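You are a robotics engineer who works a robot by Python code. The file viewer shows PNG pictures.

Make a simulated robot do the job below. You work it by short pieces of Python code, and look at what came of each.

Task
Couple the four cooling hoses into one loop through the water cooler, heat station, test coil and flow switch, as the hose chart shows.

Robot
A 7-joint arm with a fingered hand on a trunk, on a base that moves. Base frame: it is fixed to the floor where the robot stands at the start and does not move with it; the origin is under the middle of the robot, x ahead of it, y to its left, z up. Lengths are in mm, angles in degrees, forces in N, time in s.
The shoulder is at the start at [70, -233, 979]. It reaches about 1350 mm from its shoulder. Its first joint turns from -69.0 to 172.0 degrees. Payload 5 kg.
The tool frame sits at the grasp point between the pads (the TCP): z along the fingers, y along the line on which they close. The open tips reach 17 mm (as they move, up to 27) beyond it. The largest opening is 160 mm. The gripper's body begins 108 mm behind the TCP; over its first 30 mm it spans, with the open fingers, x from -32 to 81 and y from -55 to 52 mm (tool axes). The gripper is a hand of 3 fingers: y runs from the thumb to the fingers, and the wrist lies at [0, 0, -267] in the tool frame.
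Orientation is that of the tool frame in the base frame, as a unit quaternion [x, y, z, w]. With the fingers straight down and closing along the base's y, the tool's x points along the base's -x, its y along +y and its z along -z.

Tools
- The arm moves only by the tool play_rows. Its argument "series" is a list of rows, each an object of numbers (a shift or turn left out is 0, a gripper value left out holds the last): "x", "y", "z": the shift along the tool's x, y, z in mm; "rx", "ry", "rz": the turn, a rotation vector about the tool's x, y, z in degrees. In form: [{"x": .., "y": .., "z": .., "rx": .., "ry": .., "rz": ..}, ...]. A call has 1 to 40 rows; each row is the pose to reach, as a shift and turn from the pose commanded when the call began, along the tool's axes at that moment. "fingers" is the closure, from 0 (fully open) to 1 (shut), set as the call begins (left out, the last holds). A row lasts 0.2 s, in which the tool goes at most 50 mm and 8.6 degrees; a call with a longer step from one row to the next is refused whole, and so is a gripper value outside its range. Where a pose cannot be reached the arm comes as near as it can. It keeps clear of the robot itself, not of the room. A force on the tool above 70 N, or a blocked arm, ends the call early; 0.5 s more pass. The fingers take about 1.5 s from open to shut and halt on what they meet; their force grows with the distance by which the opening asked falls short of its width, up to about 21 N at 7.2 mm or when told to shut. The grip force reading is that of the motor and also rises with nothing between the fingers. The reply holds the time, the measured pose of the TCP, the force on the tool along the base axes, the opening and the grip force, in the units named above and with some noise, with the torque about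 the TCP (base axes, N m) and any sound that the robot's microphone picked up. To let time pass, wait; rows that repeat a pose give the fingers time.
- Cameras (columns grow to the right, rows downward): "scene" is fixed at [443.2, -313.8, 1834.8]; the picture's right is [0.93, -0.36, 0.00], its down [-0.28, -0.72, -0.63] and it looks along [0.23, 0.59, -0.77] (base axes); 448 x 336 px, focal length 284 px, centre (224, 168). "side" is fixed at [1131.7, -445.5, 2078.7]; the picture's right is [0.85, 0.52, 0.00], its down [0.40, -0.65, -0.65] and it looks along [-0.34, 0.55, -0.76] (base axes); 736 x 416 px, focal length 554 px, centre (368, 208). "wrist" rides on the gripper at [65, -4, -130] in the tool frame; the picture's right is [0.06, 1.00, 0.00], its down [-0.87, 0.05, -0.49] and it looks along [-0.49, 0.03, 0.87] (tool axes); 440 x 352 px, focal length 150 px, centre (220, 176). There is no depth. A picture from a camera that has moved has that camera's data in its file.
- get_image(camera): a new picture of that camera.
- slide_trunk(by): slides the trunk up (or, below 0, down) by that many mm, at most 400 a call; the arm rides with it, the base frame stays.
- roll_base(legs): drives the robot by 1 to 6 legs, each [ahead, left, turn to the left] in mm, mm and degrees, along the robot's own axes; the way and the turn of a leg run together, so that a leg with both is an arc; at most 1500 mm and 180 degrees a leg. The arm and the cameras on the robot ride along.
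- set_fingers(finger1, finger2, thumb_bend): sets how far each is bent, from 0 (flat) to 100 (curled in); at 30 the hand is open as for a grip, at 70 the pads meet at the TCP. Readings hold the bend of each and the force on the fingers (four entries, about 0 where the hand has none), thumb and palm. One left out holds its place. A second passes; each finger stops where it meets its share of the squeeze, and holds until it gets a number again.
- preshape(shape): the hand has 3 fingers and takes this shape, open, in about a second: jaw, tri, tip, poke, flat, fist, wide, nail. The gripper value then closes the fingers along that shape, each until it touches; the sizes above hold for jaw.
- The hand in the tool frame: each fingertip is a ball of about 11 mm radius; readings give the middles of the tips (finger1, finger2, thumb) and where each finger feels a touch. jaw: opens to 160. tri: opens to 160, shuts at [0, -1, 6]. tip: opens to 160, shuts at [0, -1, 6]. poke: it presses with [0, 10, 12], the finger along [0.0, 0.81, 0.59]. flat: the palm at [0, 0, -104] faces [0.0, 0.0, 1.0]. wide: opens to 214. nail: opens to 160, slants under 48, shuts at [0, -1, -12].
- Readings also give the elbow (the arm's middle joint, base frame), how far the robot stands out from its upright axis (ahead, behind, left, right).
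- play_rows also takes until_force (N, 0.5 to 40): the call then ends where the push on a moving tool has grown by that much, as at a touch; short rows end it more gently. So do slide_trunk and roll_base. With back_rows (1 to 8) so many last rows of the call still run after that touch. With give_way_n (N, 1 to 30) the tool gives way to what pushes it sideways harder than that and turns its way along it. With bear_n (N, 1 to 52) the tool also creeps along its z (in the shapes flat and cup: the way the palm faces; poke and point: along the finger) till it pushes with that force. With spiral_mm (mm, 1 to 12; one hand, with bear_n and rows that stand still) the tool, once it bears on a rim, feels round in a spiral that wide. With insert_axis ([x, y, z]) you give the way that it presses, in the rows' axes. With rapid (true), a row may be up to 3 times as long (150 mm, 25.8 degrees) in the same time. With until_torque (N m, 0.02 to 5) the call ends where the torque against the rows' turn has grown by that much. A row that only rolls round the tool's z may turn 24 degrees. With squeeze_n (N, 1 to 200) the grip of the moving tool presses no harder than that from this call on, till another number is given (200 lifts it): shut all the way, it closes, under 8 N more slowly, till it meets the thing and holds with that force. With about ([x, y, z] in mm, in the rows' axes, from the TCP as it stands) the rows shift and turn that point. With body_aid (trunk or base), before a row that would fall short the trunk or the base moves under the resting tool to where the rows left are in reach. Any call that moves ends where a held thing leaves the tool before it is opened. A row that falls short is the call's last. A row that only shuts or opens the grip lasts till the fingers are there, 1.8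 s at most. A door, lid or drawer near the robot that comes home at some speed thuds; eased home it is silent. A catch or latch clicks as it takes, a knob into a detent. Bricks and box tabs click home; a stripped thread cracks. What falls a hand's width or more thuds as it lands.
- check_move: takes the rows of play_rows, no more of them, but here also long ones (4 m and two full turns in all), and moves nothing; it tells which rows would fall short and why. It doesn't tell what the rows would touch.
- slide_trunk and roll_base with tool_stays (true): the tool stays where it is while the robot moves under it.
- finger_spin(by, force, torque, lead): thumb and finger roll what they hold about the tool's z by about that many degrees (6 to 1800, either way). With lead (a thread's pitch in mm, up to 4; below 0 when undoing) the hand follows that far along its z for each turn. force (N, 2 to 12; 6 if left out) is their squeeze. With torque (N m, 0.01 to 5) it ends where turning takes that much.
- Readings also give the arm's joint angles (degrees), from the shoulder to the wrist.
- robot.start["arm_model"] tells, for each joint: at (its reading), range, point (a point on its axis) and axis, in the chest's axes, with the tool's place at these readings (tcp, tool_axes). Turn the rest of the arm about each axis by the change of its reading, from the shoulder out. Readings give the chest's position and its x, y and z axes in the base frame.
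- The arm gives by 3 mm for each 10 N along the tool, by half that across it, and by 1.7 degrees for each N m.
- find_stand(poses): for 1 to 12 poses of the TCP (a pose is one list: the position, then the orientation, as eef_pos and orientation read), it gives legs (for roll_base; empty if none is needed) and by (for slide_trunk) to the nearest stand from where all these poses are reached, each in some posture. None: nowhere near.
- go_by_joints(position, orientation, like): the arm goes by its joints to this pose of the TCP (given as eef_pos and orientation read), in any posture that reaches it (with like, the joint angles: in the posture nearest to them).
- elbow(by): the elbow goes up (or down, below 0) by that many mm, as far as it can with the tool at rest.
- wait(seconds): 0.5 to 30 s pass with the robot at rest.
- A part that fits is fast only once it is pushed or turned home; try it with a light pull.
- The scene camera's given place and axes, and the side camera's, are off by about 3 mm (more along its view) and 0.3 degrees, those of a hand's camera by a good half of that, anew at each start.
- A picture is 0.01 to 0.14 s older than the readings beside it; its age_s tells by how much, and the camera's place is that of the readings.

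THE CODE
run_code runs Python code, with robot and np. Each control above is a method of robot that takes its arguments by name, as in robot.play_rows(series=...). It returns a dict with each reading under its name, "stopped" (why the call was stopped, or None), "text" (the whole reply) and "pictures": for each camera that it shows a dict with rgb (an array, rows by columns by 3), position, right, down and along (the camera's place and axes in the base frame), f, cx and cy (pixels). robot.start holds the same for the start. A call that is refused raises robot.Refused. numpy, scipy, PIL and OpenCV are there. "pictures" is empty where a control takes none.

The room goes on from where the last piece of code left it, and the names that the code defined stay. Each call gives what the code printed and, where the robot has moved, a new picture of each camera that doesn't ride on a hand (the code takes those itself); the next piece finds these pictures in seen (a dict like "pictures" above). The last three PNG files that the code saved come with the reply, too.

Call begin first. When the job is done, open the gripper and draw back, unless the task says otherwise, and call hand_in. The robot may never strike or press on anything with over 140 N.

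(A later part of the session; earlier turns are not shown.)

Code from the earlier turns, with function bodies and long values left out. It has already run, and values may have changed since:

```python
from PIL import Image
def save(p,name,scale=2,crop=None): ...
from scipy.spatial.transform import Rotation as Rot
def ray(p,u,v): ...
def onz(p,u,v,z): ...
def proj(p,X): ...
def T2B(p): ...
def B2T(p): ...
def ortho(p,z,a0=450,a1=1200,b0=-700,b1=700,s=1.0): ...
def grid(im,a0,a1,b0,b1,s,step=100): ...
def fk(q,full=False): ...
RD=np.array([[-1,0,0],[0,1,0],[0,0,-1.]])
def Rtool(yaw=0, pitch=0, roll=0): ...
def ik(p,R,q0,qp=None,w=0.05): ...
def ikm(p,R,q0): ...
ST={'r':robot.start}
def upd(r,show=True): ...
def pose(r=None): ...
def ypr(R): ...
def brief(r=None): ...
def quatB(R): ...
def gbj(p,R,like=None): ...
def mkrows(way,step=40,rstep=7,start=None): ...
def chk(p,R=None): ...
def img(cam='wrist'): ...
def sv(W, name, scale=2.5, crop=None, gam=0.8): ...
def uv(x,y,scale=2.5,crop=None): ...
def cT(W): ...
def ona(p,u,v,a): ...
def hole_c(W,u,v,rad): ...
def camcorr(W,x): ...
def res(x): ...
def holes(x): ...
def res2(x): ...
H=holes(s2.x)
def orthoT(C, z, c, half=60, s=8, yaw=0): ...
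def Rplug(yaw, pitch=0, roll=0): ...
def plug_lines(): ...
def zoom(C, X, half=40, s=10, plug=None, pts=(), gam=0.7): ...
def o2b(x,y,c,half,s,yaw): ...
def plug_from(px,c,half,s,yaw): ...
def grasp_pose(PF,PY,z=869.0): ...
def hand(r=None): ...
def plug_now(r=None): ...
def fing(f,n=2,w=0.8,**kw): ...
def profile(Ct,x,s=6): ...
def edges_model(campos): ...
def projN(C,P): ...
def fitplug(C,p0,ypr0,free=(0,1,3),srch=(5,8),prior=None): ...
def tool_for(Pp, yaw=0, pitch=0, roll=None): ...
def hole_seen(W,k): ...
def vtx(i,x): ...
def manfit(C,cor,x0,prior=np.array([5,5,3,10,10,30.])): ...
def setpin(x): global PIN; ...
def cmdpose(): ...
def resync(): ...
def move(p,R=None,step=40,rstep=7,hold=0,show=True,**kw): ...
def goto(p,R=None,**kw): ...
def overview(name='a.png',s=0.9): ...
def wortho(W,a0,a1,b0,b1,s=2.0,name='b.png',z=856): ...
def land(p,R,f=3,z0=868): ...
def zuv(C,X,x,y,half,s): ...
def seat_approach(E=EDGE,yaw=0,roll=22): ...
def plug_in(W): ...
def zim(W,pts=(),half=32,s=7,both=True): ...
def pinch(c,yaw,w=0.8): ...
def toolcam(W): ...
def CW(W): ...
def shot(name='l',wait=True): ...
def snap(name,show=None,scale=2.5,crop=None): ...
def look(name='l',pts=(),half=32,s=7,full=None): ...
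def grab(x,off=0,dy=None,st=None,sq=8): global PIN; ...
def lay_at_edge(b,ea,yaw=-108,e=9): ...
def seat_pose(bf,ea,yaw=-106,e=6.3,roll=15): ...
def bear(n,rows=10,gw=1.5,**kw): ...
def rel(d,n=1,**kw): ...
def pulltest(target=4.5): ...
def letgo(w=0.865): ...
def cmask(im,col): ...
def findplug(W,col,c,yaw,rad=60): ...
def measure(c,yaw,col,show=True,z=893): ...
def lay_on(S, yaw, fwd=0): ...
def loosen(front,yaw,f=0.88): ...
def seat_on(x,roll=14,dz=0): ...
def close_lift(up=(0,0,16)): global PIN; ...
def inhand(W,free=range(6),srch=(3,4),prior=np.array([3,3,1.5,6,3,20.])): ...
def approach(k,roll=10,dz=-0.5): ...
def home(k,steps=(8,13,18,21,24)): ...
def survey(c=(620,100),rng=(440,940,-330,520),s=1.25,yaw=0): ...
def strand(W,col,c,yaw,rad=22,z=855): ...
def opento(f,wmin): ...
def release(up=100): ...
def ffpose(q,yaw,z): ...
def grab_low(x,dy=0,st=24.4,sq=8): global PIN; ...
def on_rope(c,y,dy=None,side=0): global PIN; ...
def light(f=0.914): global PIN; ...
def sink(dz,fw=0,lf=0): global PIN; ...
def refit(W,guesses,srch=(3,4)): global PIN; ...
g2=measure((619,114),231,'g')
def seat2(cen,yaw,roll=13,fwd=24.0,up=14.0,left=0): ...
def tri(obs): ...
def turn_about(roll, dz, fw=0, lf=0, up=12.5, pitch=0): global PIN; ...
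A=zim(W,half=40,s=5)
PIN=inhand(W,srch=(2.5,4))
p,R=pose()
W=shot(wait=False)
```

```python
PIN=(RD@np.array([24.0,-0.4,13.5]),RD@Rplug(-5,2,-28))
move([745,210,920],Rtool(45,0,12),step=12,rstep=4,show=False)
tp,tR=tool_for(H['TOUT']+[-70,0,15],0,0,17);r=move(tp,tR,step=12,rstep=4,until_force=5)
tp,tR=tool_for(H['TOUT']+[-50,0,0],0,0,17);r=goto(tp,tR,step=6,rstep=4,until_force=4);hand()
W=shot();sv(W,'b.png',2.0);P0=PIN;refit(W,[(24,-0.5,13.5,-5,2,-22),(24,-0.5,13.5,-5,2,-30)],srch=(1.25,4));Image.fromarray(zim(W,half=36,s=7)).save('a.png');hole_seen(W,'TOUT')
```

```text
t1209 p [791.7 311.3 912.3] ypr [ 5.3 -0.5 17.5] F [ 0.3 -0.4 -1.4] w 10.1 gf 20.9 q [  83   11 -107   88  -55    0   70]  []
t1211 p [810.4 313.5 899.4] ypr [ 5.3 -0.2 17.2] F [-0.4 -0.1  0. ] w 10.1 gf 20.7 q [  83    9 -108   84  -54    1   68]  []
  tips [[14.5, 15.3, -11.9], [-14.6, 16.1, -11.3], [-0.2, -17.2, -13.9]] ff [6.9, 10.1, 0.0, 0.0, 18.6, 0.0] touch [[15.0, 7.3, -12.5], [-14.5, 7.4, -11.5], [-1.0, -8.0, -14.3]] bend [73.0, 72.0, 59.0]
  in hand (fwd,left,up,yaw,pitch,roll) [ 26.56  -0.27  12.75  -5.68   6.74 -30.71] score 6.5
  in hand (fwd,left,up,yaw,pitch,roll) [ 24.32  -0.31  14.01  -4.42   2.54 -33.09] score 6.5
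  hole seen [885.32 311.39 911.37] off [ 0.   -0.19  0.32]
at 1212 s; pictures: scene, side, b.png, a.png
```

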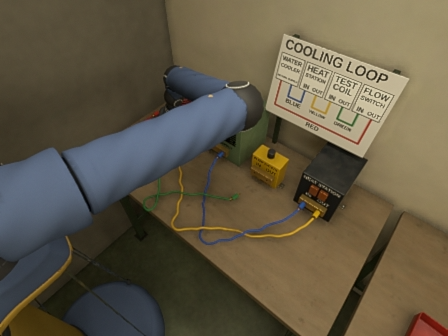

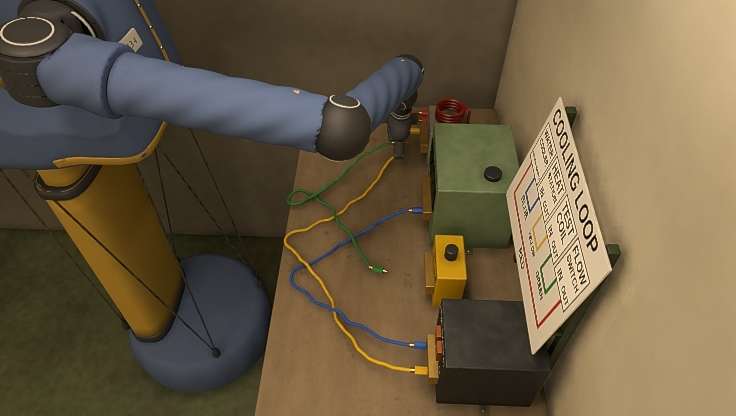

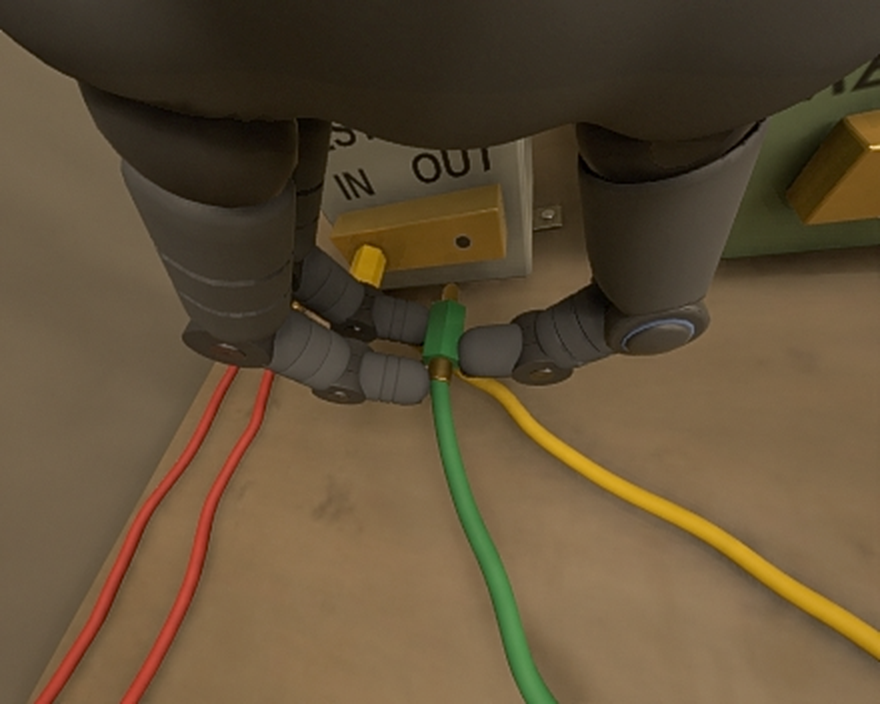

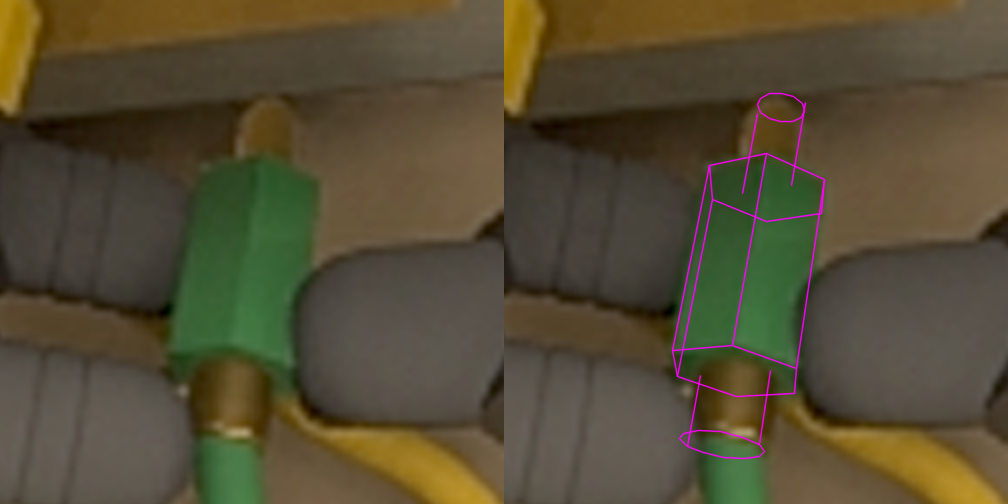

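```python
PIN=(RD@np.array([24.3,0.1,13.9]),RD@Rplug(-4.2,2.0,-31))
r=approach('TOUT',roll=17,dz=-0.3)
```

```text
t1212 p [815.4 313.2 897.2] ypr [ 4.4 -0.7 16.9] F [-0.2  0.3 -0.8] w 10.1 gf 21.2 q [  83    9 -108   83  -55    2   69]  []
  tips [[14.5, 15.3, -11.9], [-14.6, 16.1, -11.3], [-0.2, -17.2, -13.9]] ff [6.9, 10.2, 0.0, 0.0, 18.6, 0.0] touch [[15.5, 7.6, -12.3], [-15.2, 8.2, -10.1], [-0.8, -7.6, -14.6]] bend [73.0, 72.0, 59.0]
  in hand (fwd,left,up,yaw,pitch,roll) [ 25.94  -0.18  13.34  -5.46   5.81 -30.44] score 6.7
  hole seen [885.32 311.02 910.52] off [ 0.   -0.55 -0.53]
t1214 p [836.7 314.6 898.6] ypr [ 4.4 -0.7 16.9] F [-0.1 -0.  -0.2] w 10.1 gf 21.2 q [  83    8 -108   80  -55    3   67]  []
  hole seen [885.32 311.53 911.38] off [ 0.   -0.05  0.33]
t1216 p [843.6 312.  898. ] ypr [ 4.4 -0.7 16.9] F [-1.  -0.4  0.1] w 10.1 gf 21.1 q [  83    8 -108   79  -55    4   66]  []
t1218 p [852.2 313.  898.3] ypr [ 4.4 -0.7 16.9] F [-3.6 -1.3 -0.3] w 10.1 gf 20.8 q [  83    8 -108   78  -55    4   66]  []
  tips [[14.5, 15.3, -11.9], [-14.4, 14.4, -10.7], [-0.2, -17.2, -13.9]] ff [6.7, 9.1, 0.0, 0.0, 20.0, 0.0] touch [[14.7, 7.2, -11.5], [-14.5, 7.8, -11.6], [-1.1, -8.1, -14.0]] bend [73.0, 72.0, 59.0]
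  tip [890.88 311.02 911.35] mean [-1.15 -0.73 -0.78] []
at 1219 s; pictures: scene, side, a.png
```

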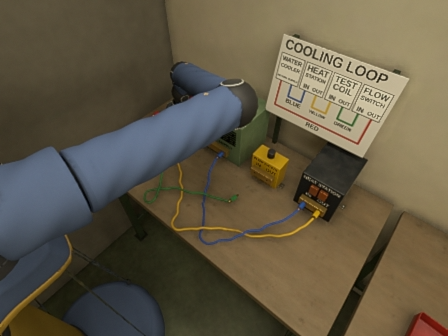

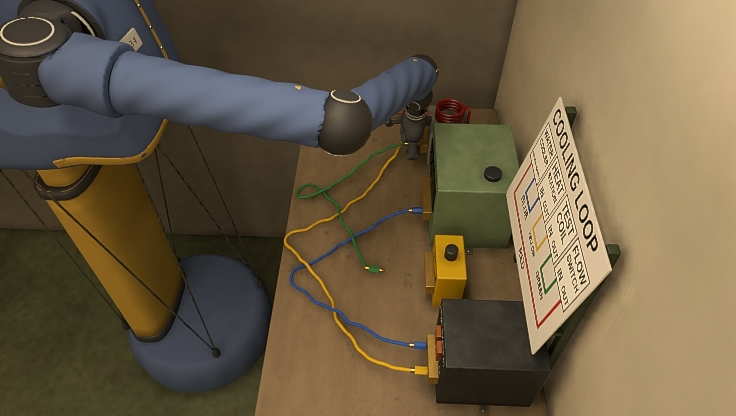

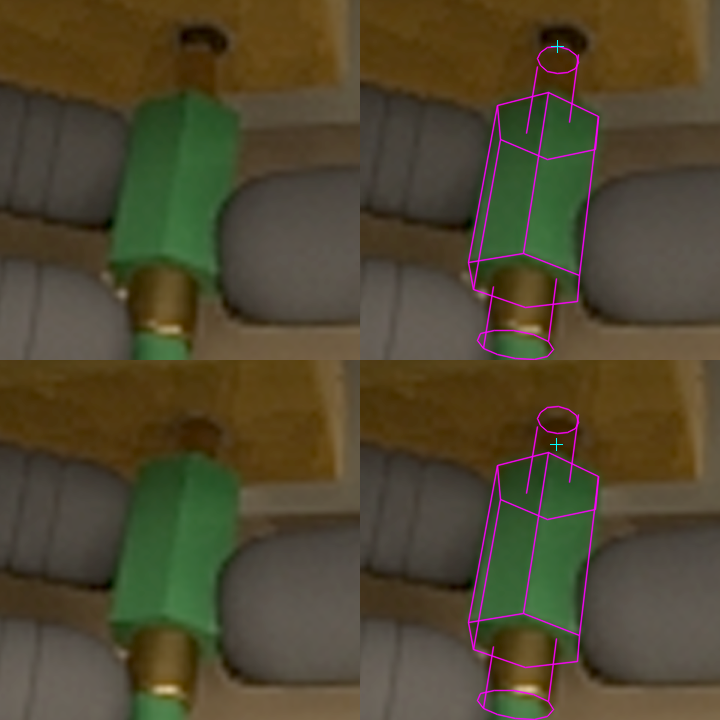

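```python
def home(k,steps=(8,13,17,20,23)):
    snap_=False
    for n in steps:
        r=bear(n,rows=8)
        if 'heard' in r or r['stopped']: break
        if r['gripper_force']<15: print('grip eased');break
    snap_='snap' in str(r.get('heard'))
    W=shot();brief();snap_=snap_ or 'snap' in str(ST['r'].get('heard'));Image.fromarray(zim(W,[H[k]],30,6)).save('a.png')
    return snap_
ok=home('TOUT');print(ok)
if ok: print(pulltest());hand()
```

```text
t1221 p [855.2 313.5 897.4] ypr [ 4.4 -0.7 16.9] F [-5.  -2.  -1.4] w 10.1 gf 21.0 q [  83    7 -108   77  -55    5   65]  []
  tips [[14.5, 15.3, -11.9], [-14.4, 14.4, -10.7], [-0.2, -17.2, -13.9]] ff [6.8, 9.2, 0.0, 0.0, 19.8, 0.0] touch [[15.0, 6.6, -12.1], [-14.7, 8.1, -10.5], [-0.5, -8.5, -13.4]] bend [73.0, 72.0, 59.0]
  tip [893.9  311.52 910.45] mean [-4.68 -1.34 -1.08] []
t1222 p [857.1 313.4 897.8] ypr [ 4.4 -0.6 16.9] F [-12.9  -0.8  -1. ] w 10.1 gf 21.0 q [  83    7 -108   76  -55    5   65]  []
  tips [[14.5, 15.3, -11.9], [-15.3, 16.1, -11.3], [-0.2, -17.2, -13.9]] ff [6.4, 10.0, 0.1, 0.1, 19.4, 0.0] touch [[15.0, 7.6, -12.0], [-14.7, 8.4, -11.2], [-0.6, -8.0, -13.5]] bend [73.0, 72.0, 59.0]
  tip [895.75 311.39 910.93] mean [-10.76  -1.03  -0.72] []
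t1224 p [861.2 313.1 897.5] ypr [ 4.6 -0.5 17. ] F [-15.1  -1.8  -0.6] w 10.1 gf 20.4 q [  82    7 -108   76  -55    5   64]  [('heard', 'snap')]
  tips [[14.5, 15.3, -11.9], [-15.3, 16.1, -11.3], [-0.2, -17.2, -13.9]] ff [6.3, 13.6, 0.1, 0.1, 19.5, 0.0] touch [[15.1, 7.3, -12.5], [-15.9, 8.9, -11.9], [-1.0, -8.1, -13.7]] bend [73.0, 72.0, 59.0]
  tip [899.85 311.29 910.66] mean [-13.52  -0.98  -0.34] ['heard: snap']
t1225 p [861.2 313.1 897.4] ypr [ 4.6 -0.5 17. ] F [-15.1  -0.9  -0.3] w 10.1 gf 20.7 q [  82    7 -108   76  -55    5   64]  []
True
  pull [-7.15 -0.28 -0.99] a 861.0 
  pull [-2.56  1.01 -1.83] a 860.8 
  pull [ 2.81  0.59 -2.49] a 860.5 
  pull [ 3.9   1.32 -2.25] a 860.5 
  pull [ 7.03  1.26 -0.97] a 860.3 
True
  tips [[14.5, 15.3, -11.9], [-15.3, 16.1, -11.3], [-0.2, -17.2, -13.9]] ff [5.7, 11.4, 0.0, 0.0, 18.5, 0.0] touch [[15.4, 6.6, -11.4], [-15.2, 8.2, -11.4], [-0.6, -7.9, -13.5]] bend [73.0, 72.0, 59.0]
at 1232 s; pictures: scene, side, a.png
```

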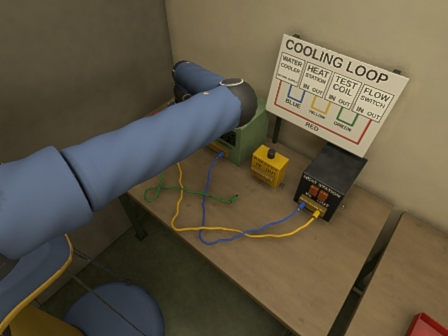

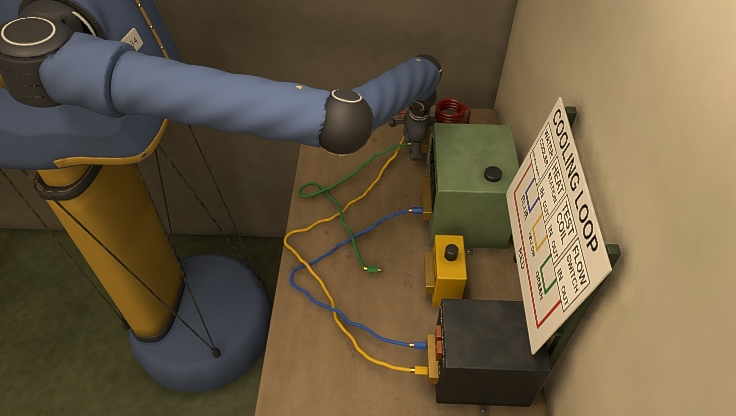

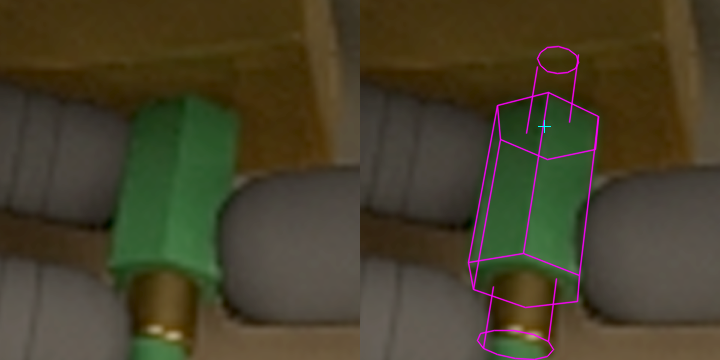

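```python
letgo(0.87)
move([760,280,1010],Rtool(0,0,0),step=25)
W=survey((630,60),(440,960,-330,400),1.5);overview()
```

```text
tips [[14.8, 20.5, -11.9], [-15.4, 22.0, -12.0], [0.0, -22.0, -13.0]] ff [0.1, 0.8, 0.0, 0.1, 0.0, 0.0] touch [None, [-24.5, 21.3, -12.3], None] bend [70.0, 70.0, 55.0]
t1237 p [851.3 307.1 920.9] ypr [ 4.2 -0.8 16.9] F [0.1 0.2 0. ] w 20.7 gf 0.0 q [  84    9 -106   80  -57    4   66]  []
t1238 p [811.5 305.7 937. ] ypr [ 4.2 -0.8 16.9] F [0.6 0.  0.4] w 20.7 gf 0.0 q [  85   11 -106   87  -57    2   71]  []
t1240 p [ 759.   277.7 1011.4] ypr [-0.   0.3  0.3] F [-0.6  0.2 -0.1] w 20.7 gf 0.1 q [  93    5 -109   94  -71    1   88]  []
at 1249 s; pictures: scene, side, b.png, a.png
```

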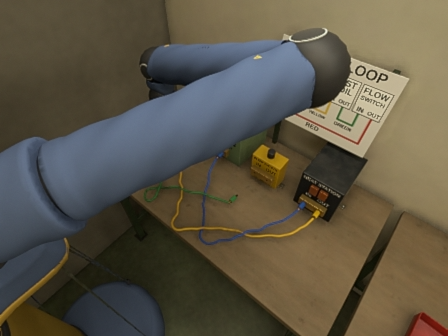

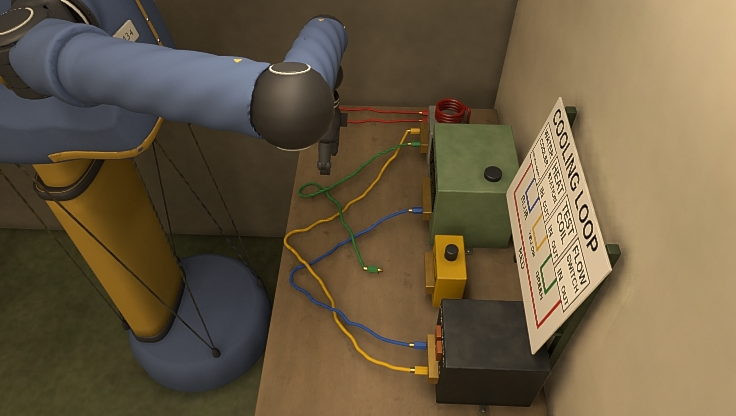

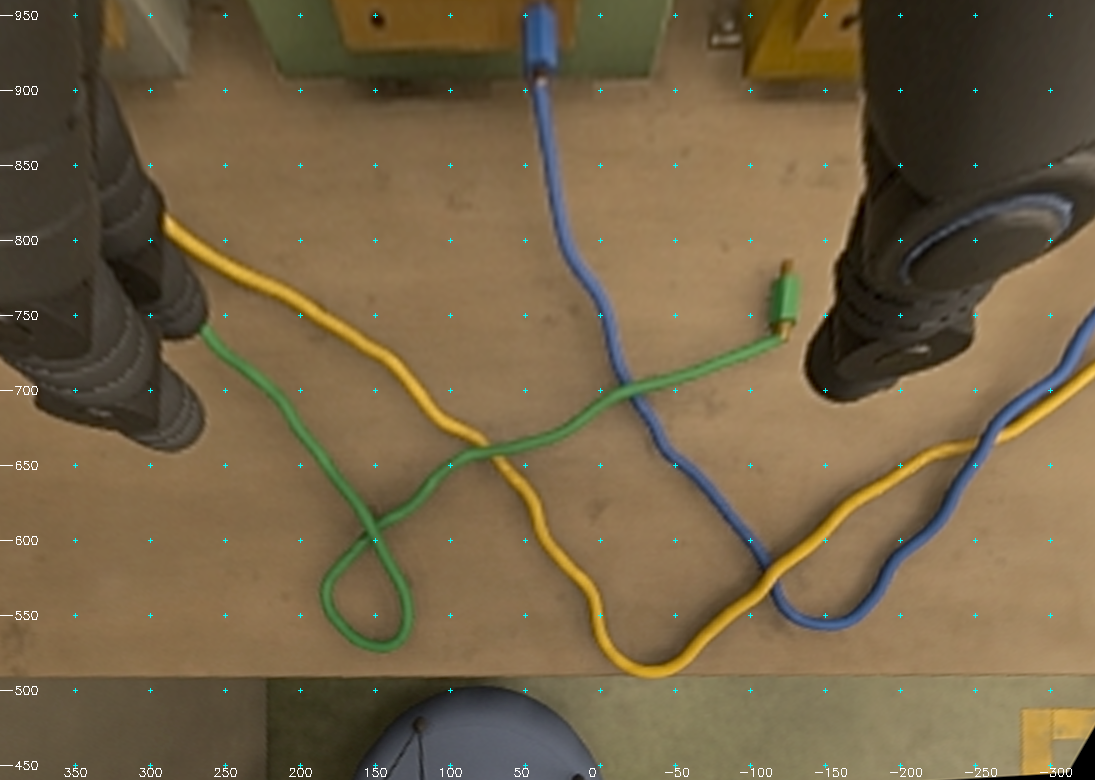

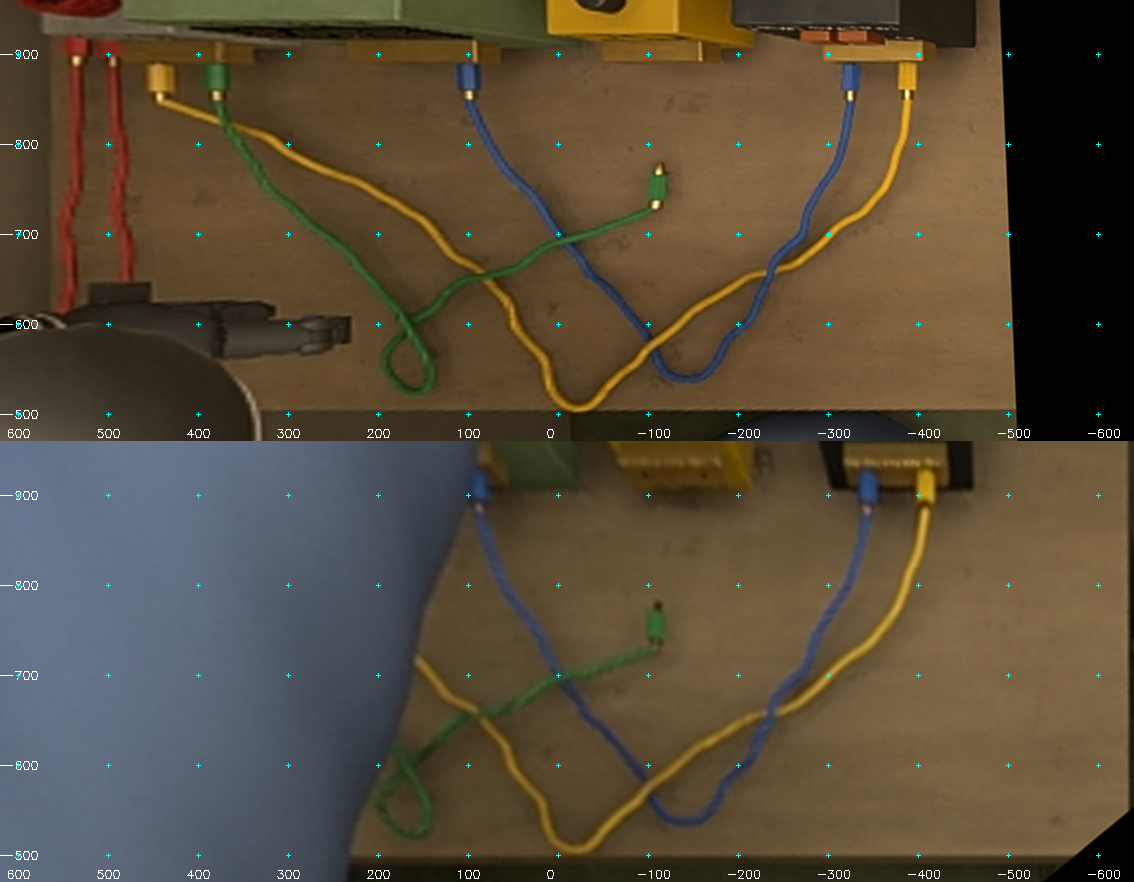

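```python
move([560,150,1000],Rtool(60,0),step=30,show=False)
fing(0.87,w=0.5)
goto([530,180,915],Rtool(85,0),step=20)
W=shot();c,y=strand(W,'g',(528,150),85,rad=14);wortho(W,480,680,60,260,4.5)
```

```text
t1254 p [530.3 179.5 914.6] ypr [85.2 -0.   0.3] F [ 0.5 -0.3 -0.6] w 21.1 gf 0.0 q [  91    8 -122  122  -62  -15   24]  []
strand [527.31 149.77] yaw 88.6 width 8.8 n 841
at 1255 s; pictures: scene, side, b.png
```

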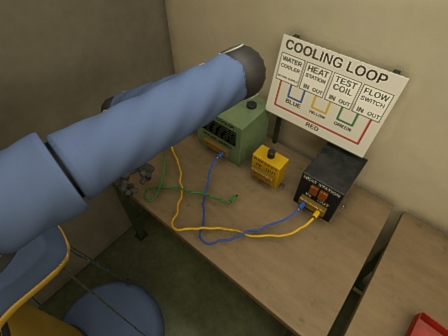

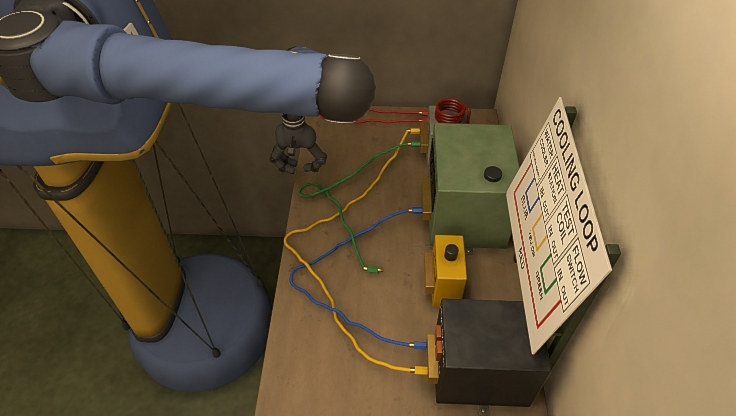

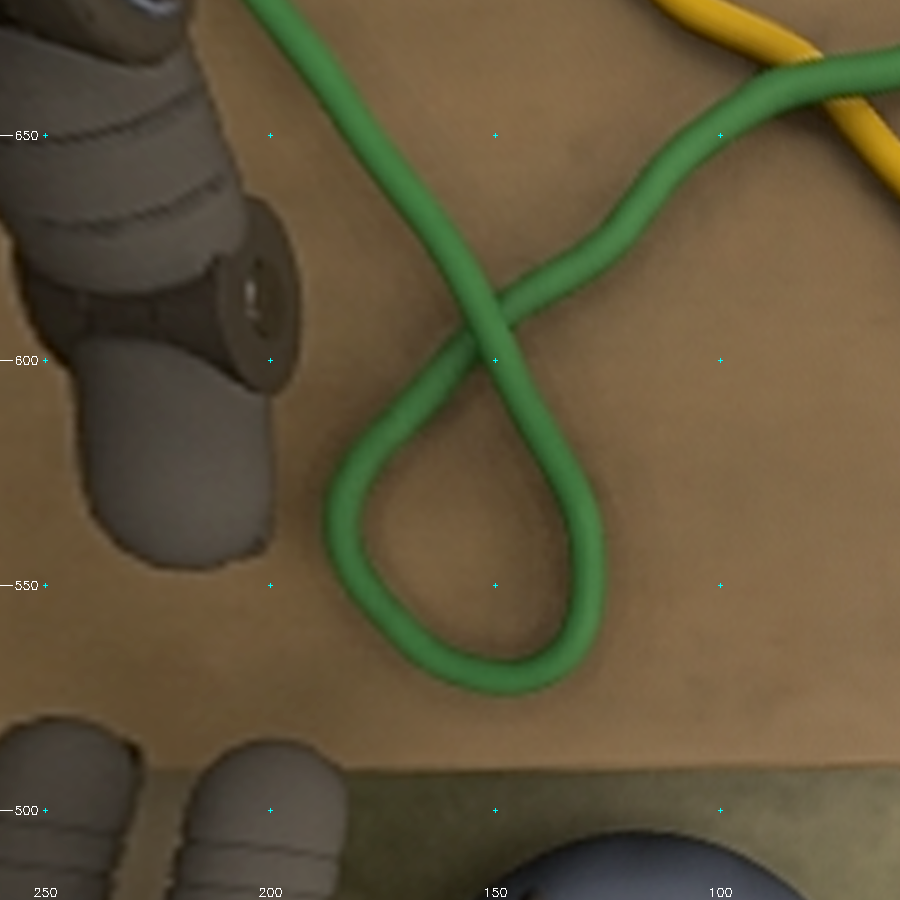

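```python
R=Rtool(95,0,0.5)
land([529,151,0],R,z0=870,f=2.5)
r=upd(robot.play_rows(series=[{}]*6,fingers=1.0,squeeze_n=8,bear_n=2));resync()
p,_=pose();move(p+[0,0,10],R,step=3,show=False)
r=move([545,151,905],Rtool(95,0,10),step=8,rstep=3,until_force=5,show=False)
r=move([580,151,945],Rtool(100,0,10),step=8,rstep=3,until_force=5);hand()
W=shot();sv(W,'b.png',2.0)
```

```text
t1256 p [528.7 149.8 869.9] ypr [95.  -0.2  0.6] F [-1.1 -0.3  0.4] w 21.1 gf 0.0 q [  88   10 -126  121  -59  -19   10]  []
t1260 p [529.7 150.3 849.2] ypr [94.9 -0.2  0.6] F [-0.1 -0.8  0.4] w 21.2 gf 0.1 q [  86   10 -127  119  -58  -20    9] STOP:stopped in row 16: the force on the tool changed by as much as was asked; the commanded pose now lies on the row's line, as far along as the tool got []
  tips [[14.7, 21.0, -11.4], [-14.8, 21.3, -11.3], [-0.4, -22.7, -14.4]] ff [0.0, 0.8, 0.1, 0.0, 0.0, 0.0] touch [None, [-16.6, 16.4, -0.5], None] bend [70.0, 70.0, 55.0]
t1262 p [529.8 150.7 849.7] ypr [94.8  0.   0.4] F [-0.4  0.6  2.2] w 0.3 gf 8.2 q [  86   10 -127  119  -58  -20    9]  []
t1269 p [581.1 151.  944.4] ypr [100.1  -0.1  10.1] F [-1.  -0.   0.1] w 0.3 gf 8.4 q [  94   12 -121  115  -61    1   -2]  []
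  tips [[14.6, 10.8, -11.6], [-14.5, 8.2, -11.1], [0.2, -13.0, -13.0]] ff [0.0, 0.1, 0.0, 0.0, 0.0, 0.0] touch None bend [74.0, 75.0, 61.0]
at 1269 s; pictures: scene, side, b.png
```

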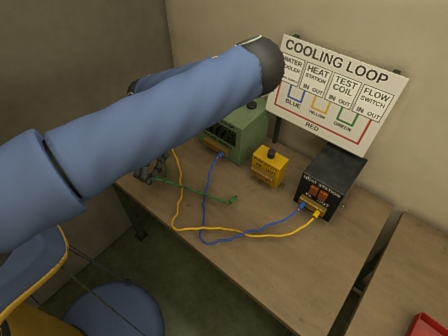

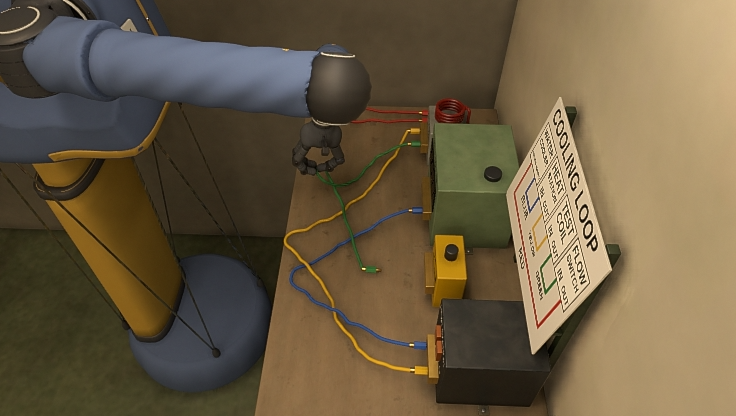

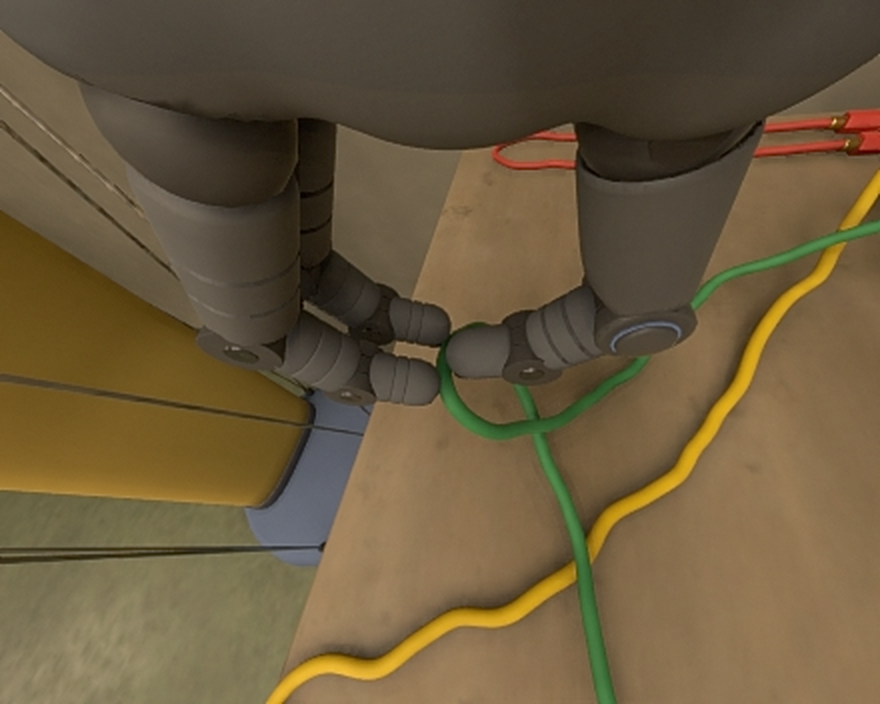

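```python
r=move([615,150,975],Rtool(110,0,0),step=8,rstep=4,until_force=5,show=False)
r=move([615,145,975],Rtool(190,0,0),step=8,rstep=6,until_force=5)
W=shot();A=np.asarray(W['rgb'])[::-1,::-1]
r=move([610,140,970],Rtool(255,0,0),step=8,rstep=6,until_force=5);hand()
W=shot();B=np.asarray(W['rgb'])[::-1,::-1]
Image.fromarray(np.hstack([A,B]).astype(np.uint8)).resize((1408,563)).save('b.png')
```

```text
t1275 p [614.1 144.2 976.5] ypr [-170.     0.1   -0. ] F [-0.7 -0.8  0.3] w 0.3 gf 7.7 q [ 101   12 -126  119  -56   -6  -88]  []
t1278 p [608.1 141.2 970. ] ypr [-104.8    0.1   -0.3] F [-0.6  0.9  1.1] w 0.3 gf 8.1 q [ 102   10 -128  120  -53   -6 -152]  []
  tips [[15.2, 11.5, -10.7], [-16.3, 7.0, -12.3], [0.2, -13.0, -13.0]] ff [0.1, 0.0, 0.0, 0.0, 0.0, 0.1] touch None bend [74.0, 76.0, 61.0]
at 1279 s; pictures: scene, side, b.png
```

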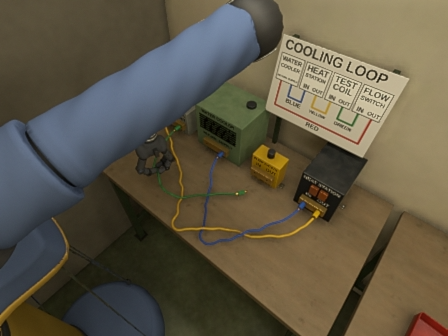

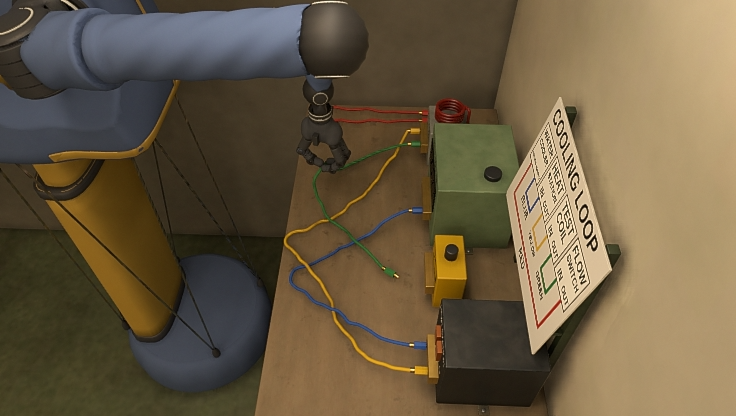

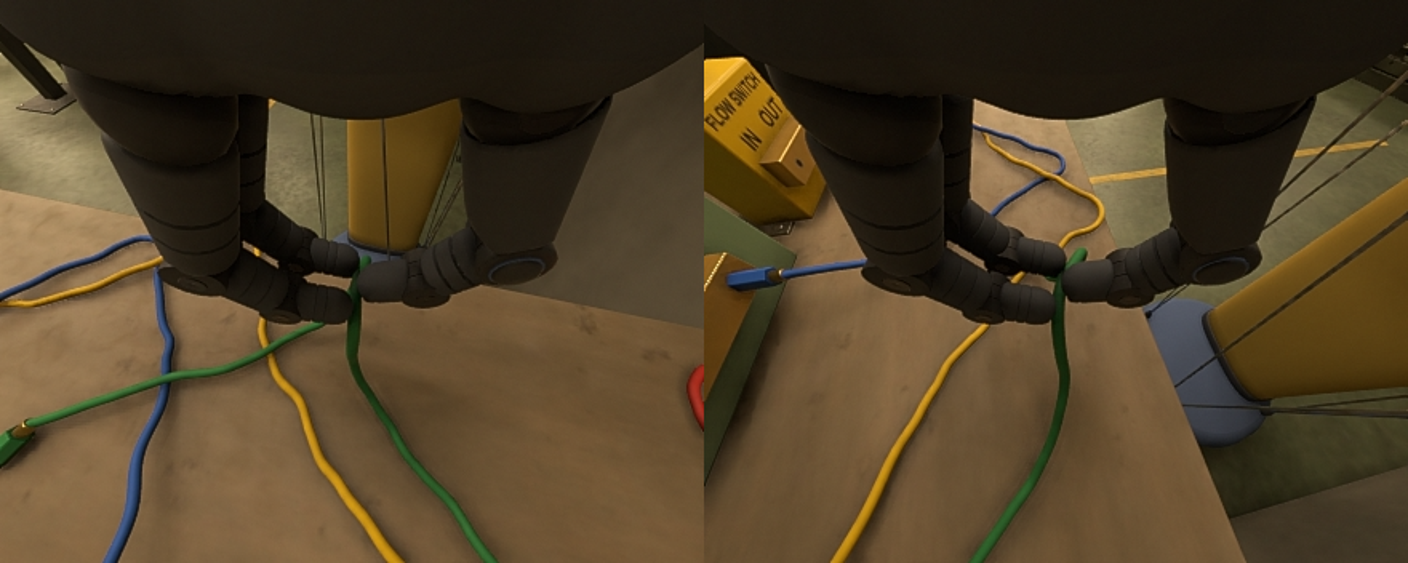

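```python
r=move([560,140,910],Rtool(258,0,0),step=8,rstep=4,until_force=5,show=False)
r=move([532,140,870],Rtool(260,0,0),step=5,rstep=4,until_force=4,show=False)
r=move([530,140,856],Rtool(260,0,0),step=3,until_force=3)
release(90)
move([600,100,1000],Rtool(150,0),step=25,rstep=8,show=False)
move([680,0,1000],Rtool(40,0),step=25,rstep=8,show=False)
move([740,-90,960],Rtool(-35,0),step=25,rstep=8)
overview()
```

```text
t1287 p [527.9 140.7 858. ] ypr [-100.    -0.1   -0.1] F [-0.9  0.7  1.2] w 0.3 gf 8.2 q [  91    6 -134  120  -50  -19 -155]  []
t1291 p [529.7 139.7 947.2] ypr [-100.1   -0.1   -0.2] F [-0.1 -0.4  0. ] w 32.5 gf 0.0 q [  98    8 -130  126  -53  -14 -150]  []
t1300 p [738.8 -90.2 958.5] ypr [-35.1   0.   -0.1] F [-0.3  0.1  0.1] w 32.2 gf 0.1 q [  88   40 -111  109  -70   -9  102]  []
at 1300 s; pictures: scene, side, a.png
```

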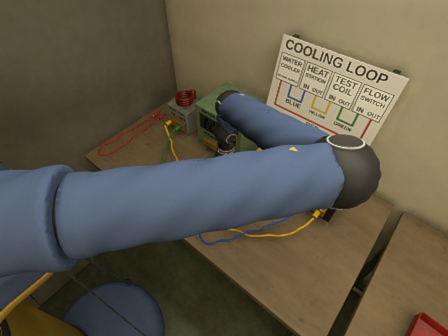

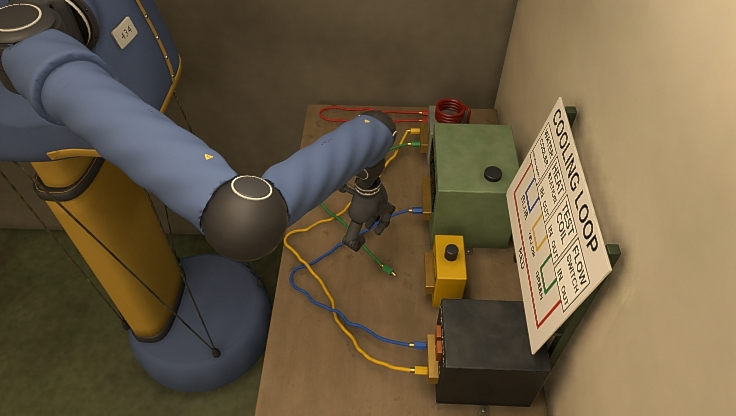

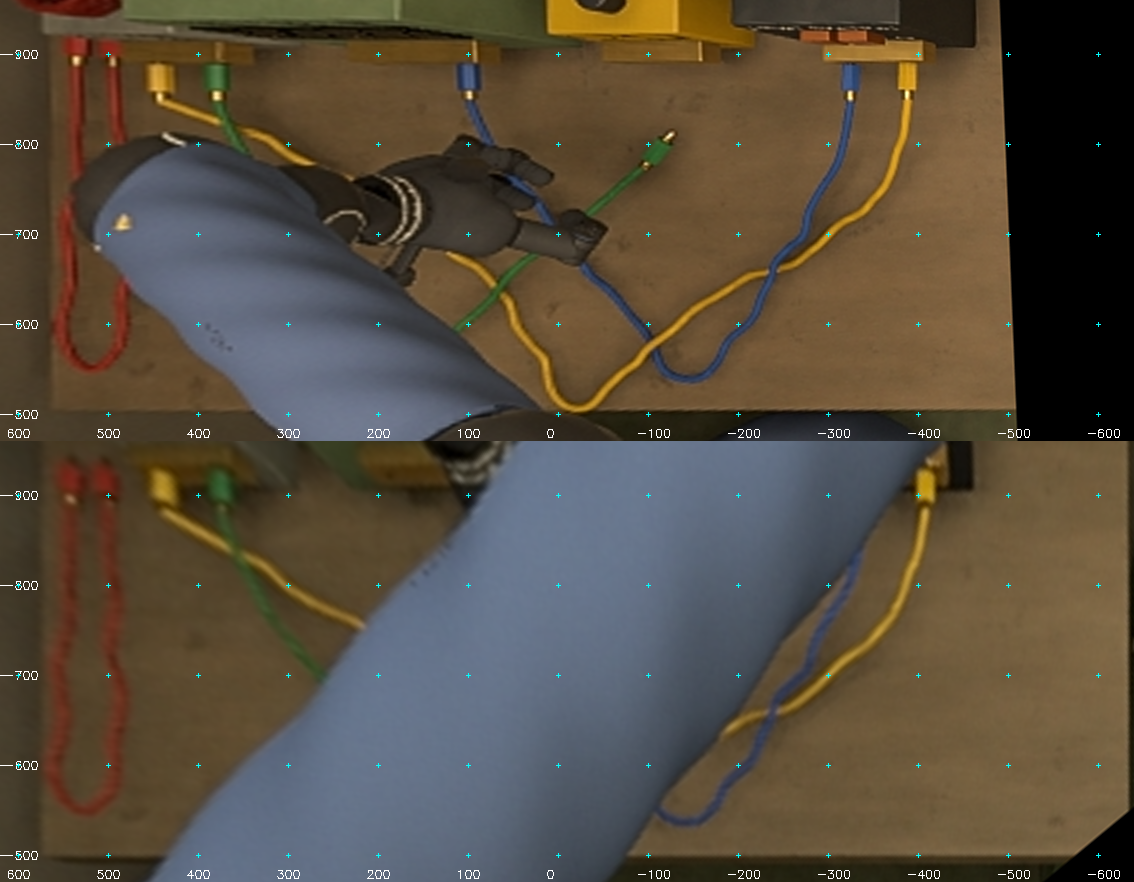

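```python
fing(0.81,w=0.3)
g2=measure((790,-120),-42,'g')
ok=grab(g2,dy=2,st=23.5);print(ok)
```

```text
Traceback (most recent call last):
  File "code187", line 1, in <module>
    fing(0.81,w=0.3)
    ~~~~^^^^^^^^^^^^
  File "code22", line 7, in fing
    if w: r=upd(robot.wait(seconds=w),False)
                ~~~~~~~~~~^^^^^^^^^^^
Refused: 0.3 is not a number from 0.5 to 30
at 1300 s; pictures: scene, side
```

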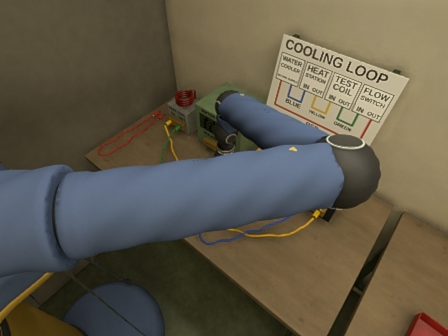

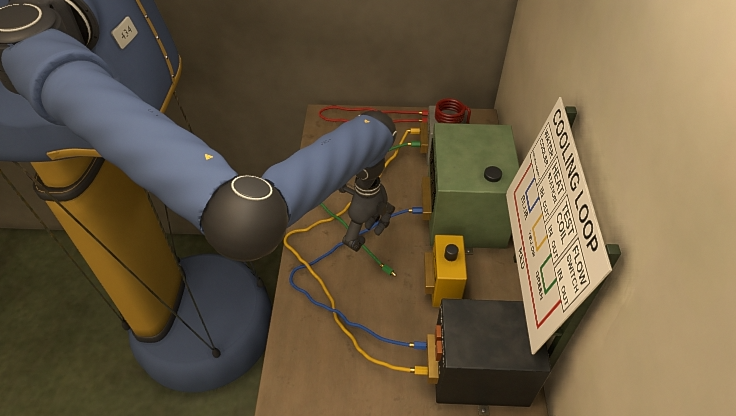

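```python
g2=measure((790,-120),-42,'g')
ok=grab(g2,dy=2,st=23.5);print(ok)
```

```text
t1302 p [ 806.6 -134.7  892.4] ypr [-34.5  -0.1   0.2] F [-0.1 -0.  -0.5] w 31.0 gf 0.0 q [  86   39 -115   96  -62   -6   90]  []
plug [ 806.11 -129.75  859.    -40.24    0.      0.  ] score 7.0
t1304 p [ 789.6 -112.5  872.9] ypr [-38.2   0.2   0.5] F [ 0.3 -1.  -0.2] w 31.0 gf 0.0 q [  83   38 -114   97  -62   -9   95]  []
t1308 p [ 790.5 -112.8  849.1] ypr [-38.2   0.1   0.5] F [-0.1  0.5 -0.7] w 30.9 gf 0.1 q [  82   37 -116   95  -60  -10   94] STOP:stopped in row 18: the force on the tool changed by as much as was asked; the commanded pose now lies on the row's line, as far along as the tool got []
  tips [[14.8, 25.2, -11.7], [-15.1, 25.7, -11.8], [0.4, -27.4, -14.3]] ff [0.0, 0.0, 0.0, 0.1, 0.1, 0.1] touch None bend [68.0, 68.0, 53.0]
t1310 p [ 790.6 -112.8  849.4] ypr [-38.2   0.1   0.5] F [-0.1  1.   2.6] w 11.4 gf 4.8 q [  82   37 -116   95  -60   -9   94]  []
t1312 p [ 789.4 -112.5  863.3] ypr [-38.2   0.2   0.5] F [-0.3 -0.7 -0.4] w 10.7 gf 7.8 q [  83   38 -115   97  -61   -9   95]  []
  tips [[15.0, 14.3, -12.1], [-15.5, 14.8, -12.0], [0.7, -19.1, -12.3]] ff [2.9, 3.8, 0.0, 0.1, 6.2, 0.1] touch [[15.1, 5.3, -11.0], [-14.9, 6.6, -9.0], [-1.5, -11.5, -9.0]] bend [73.0, 73.0, 57.0]
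  in hand (fwd,left,up,yaw,pitch,roll) [24.8  -1.86  8.58 -4.09 -0.7   3.68] score 6.5
True
at 1312 s; pictures: scene, side, b.png, a.png
```

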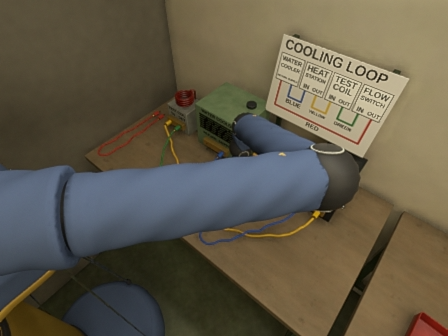

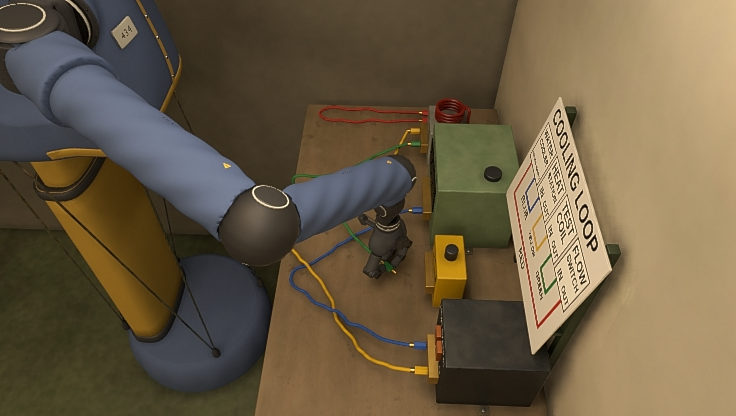

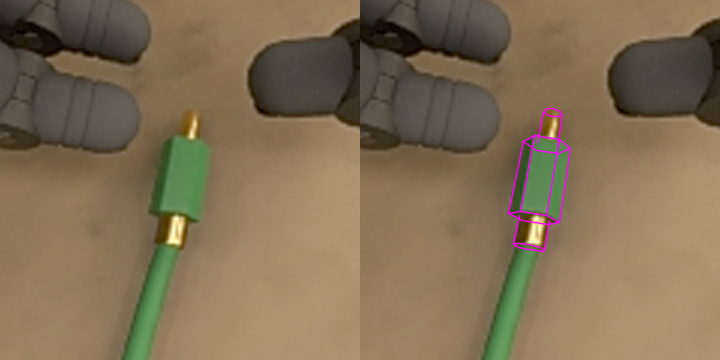

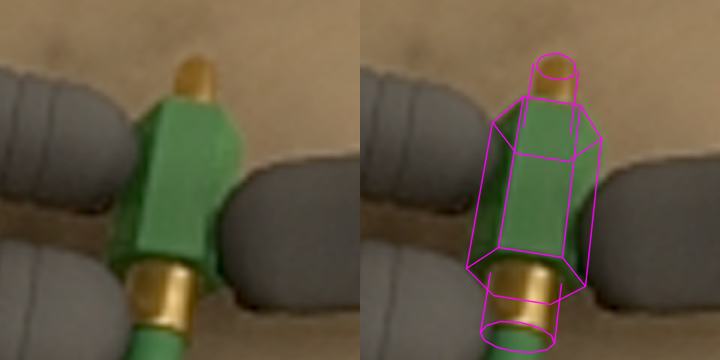

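```python
P0=PIN
p,R=pose();move([p[0],p[1],892],R,step=8,show=False)
goto([672,-195,897],Rtool(-52,0),step=12,rstep=4)
W=shot();hand();c,y=strand(W,'y',(622,-172),-53,rad=20);wortho(W,540,740,-290,-50,4)
```

```text
t1317 p [ 671.5 -195.1  896.8] ypr [-51.7  -0.3  -0.1] F [-0.2  0.1 -0.2] w 10.8 gf 8.0 q [  85   52 -116  113  -63  -14  110]  []
  tips [[15.0, 14.3, -12.1], [-15.5, 14.8, -12.0], [0.7, -19.1, -12.3]] ff [3.0, 3.9, 0.0, 0.0, 6.2, 0.1] touch [[15.8, 5.0, -9.9], [-13.9, 7.0, -9.9], [-1.2, -10.7, -8.4]] bend [73.0, 73.0, 57.0]
strand [ 623.15 -171.13] yaw -55.3 width 7.9 n 1186
at 1318 s; pictures: scene, side, b.png
```

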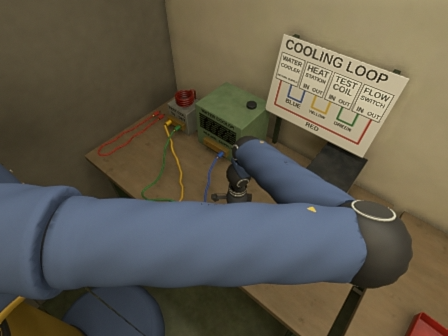

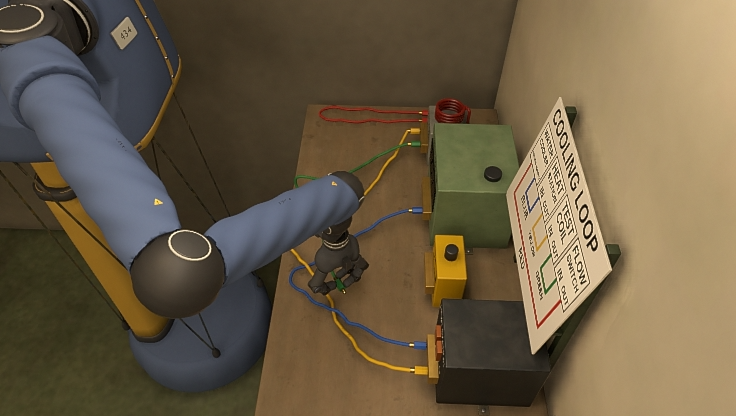

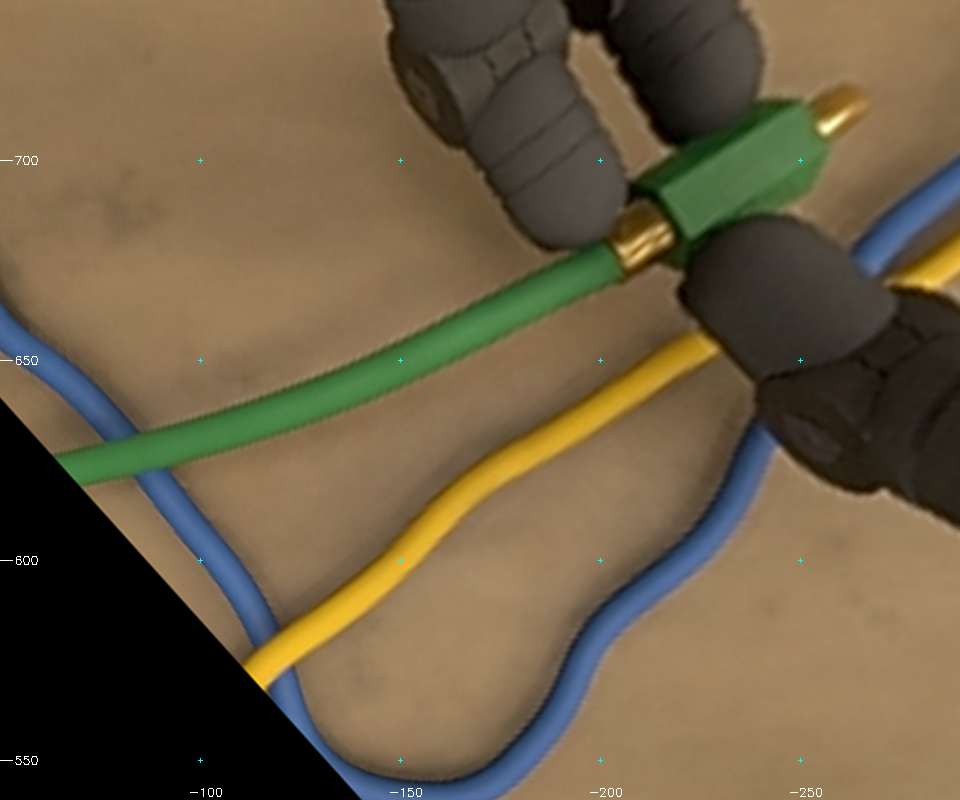

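```python
c,y=strand(W,'y',(636,-195),-60,rad=18)
PIN=(RD@np.array([24.2,-1.8,9.4]),P0[1])
W=on_rope(c,y,dy=-4.5);A=zim(W,half=50,s=4)
Image.fromarray(A).save('a.png')
```

```text
strand [ 637.53 -194.52] yaw -59.3 width 7.9 n 1123
t1319 p [ 633.2 -186.5  881. ] ypr [-54.8  -0.2   0.2] F [ 0.2 -0.5 -1. ] w 10.8 gf 8.2 q [  82   53 -116  117  -62  -19  115]  []
t1321 p [ 632.6 -185.5  866.3] ypr [-54.8  -0.3   0.3] F [ 1.   0.4 -0.8] w 10.7 gf 8.0 q [  82   52 -117  116  -61  -19  114]  []
t1324 p [ 631.5 -186.3  857.1] ypr [-54.8  -0.3   0.3] F [-0.5  0.3 -0.7] w 10.8 gf 8.1 q [  81   52 -117  115  -60  -20  113] STOP:stopped in row 12: the force on the tool changed by as much as was asked; the commanded pose now lies on the row's line, as far along as the tool got []
  tips [[15.0, 14.3, -12.1], [-15.3, 14.2, -12.0], [-0.9, -18.8, -13.6]] ff [2.5, 3.2, 0.0, 0.1, 6.1, 0.1] touch [[15.3, 5.4, -9.8], [-14.9, 6.0, -9.7], [-0.5, -10.0, -10.0]] bend [73.0, 73.0, 57.0]
z 857.0 [0.07 0.11 0.06]
  in hand (fwd,left,up,yaw,pitch,roll) [25.77 -1.02  6.43 -6.56 -0.18 22.39] score 7.6
at 1324 s; pictures: scene, side, a.png
```

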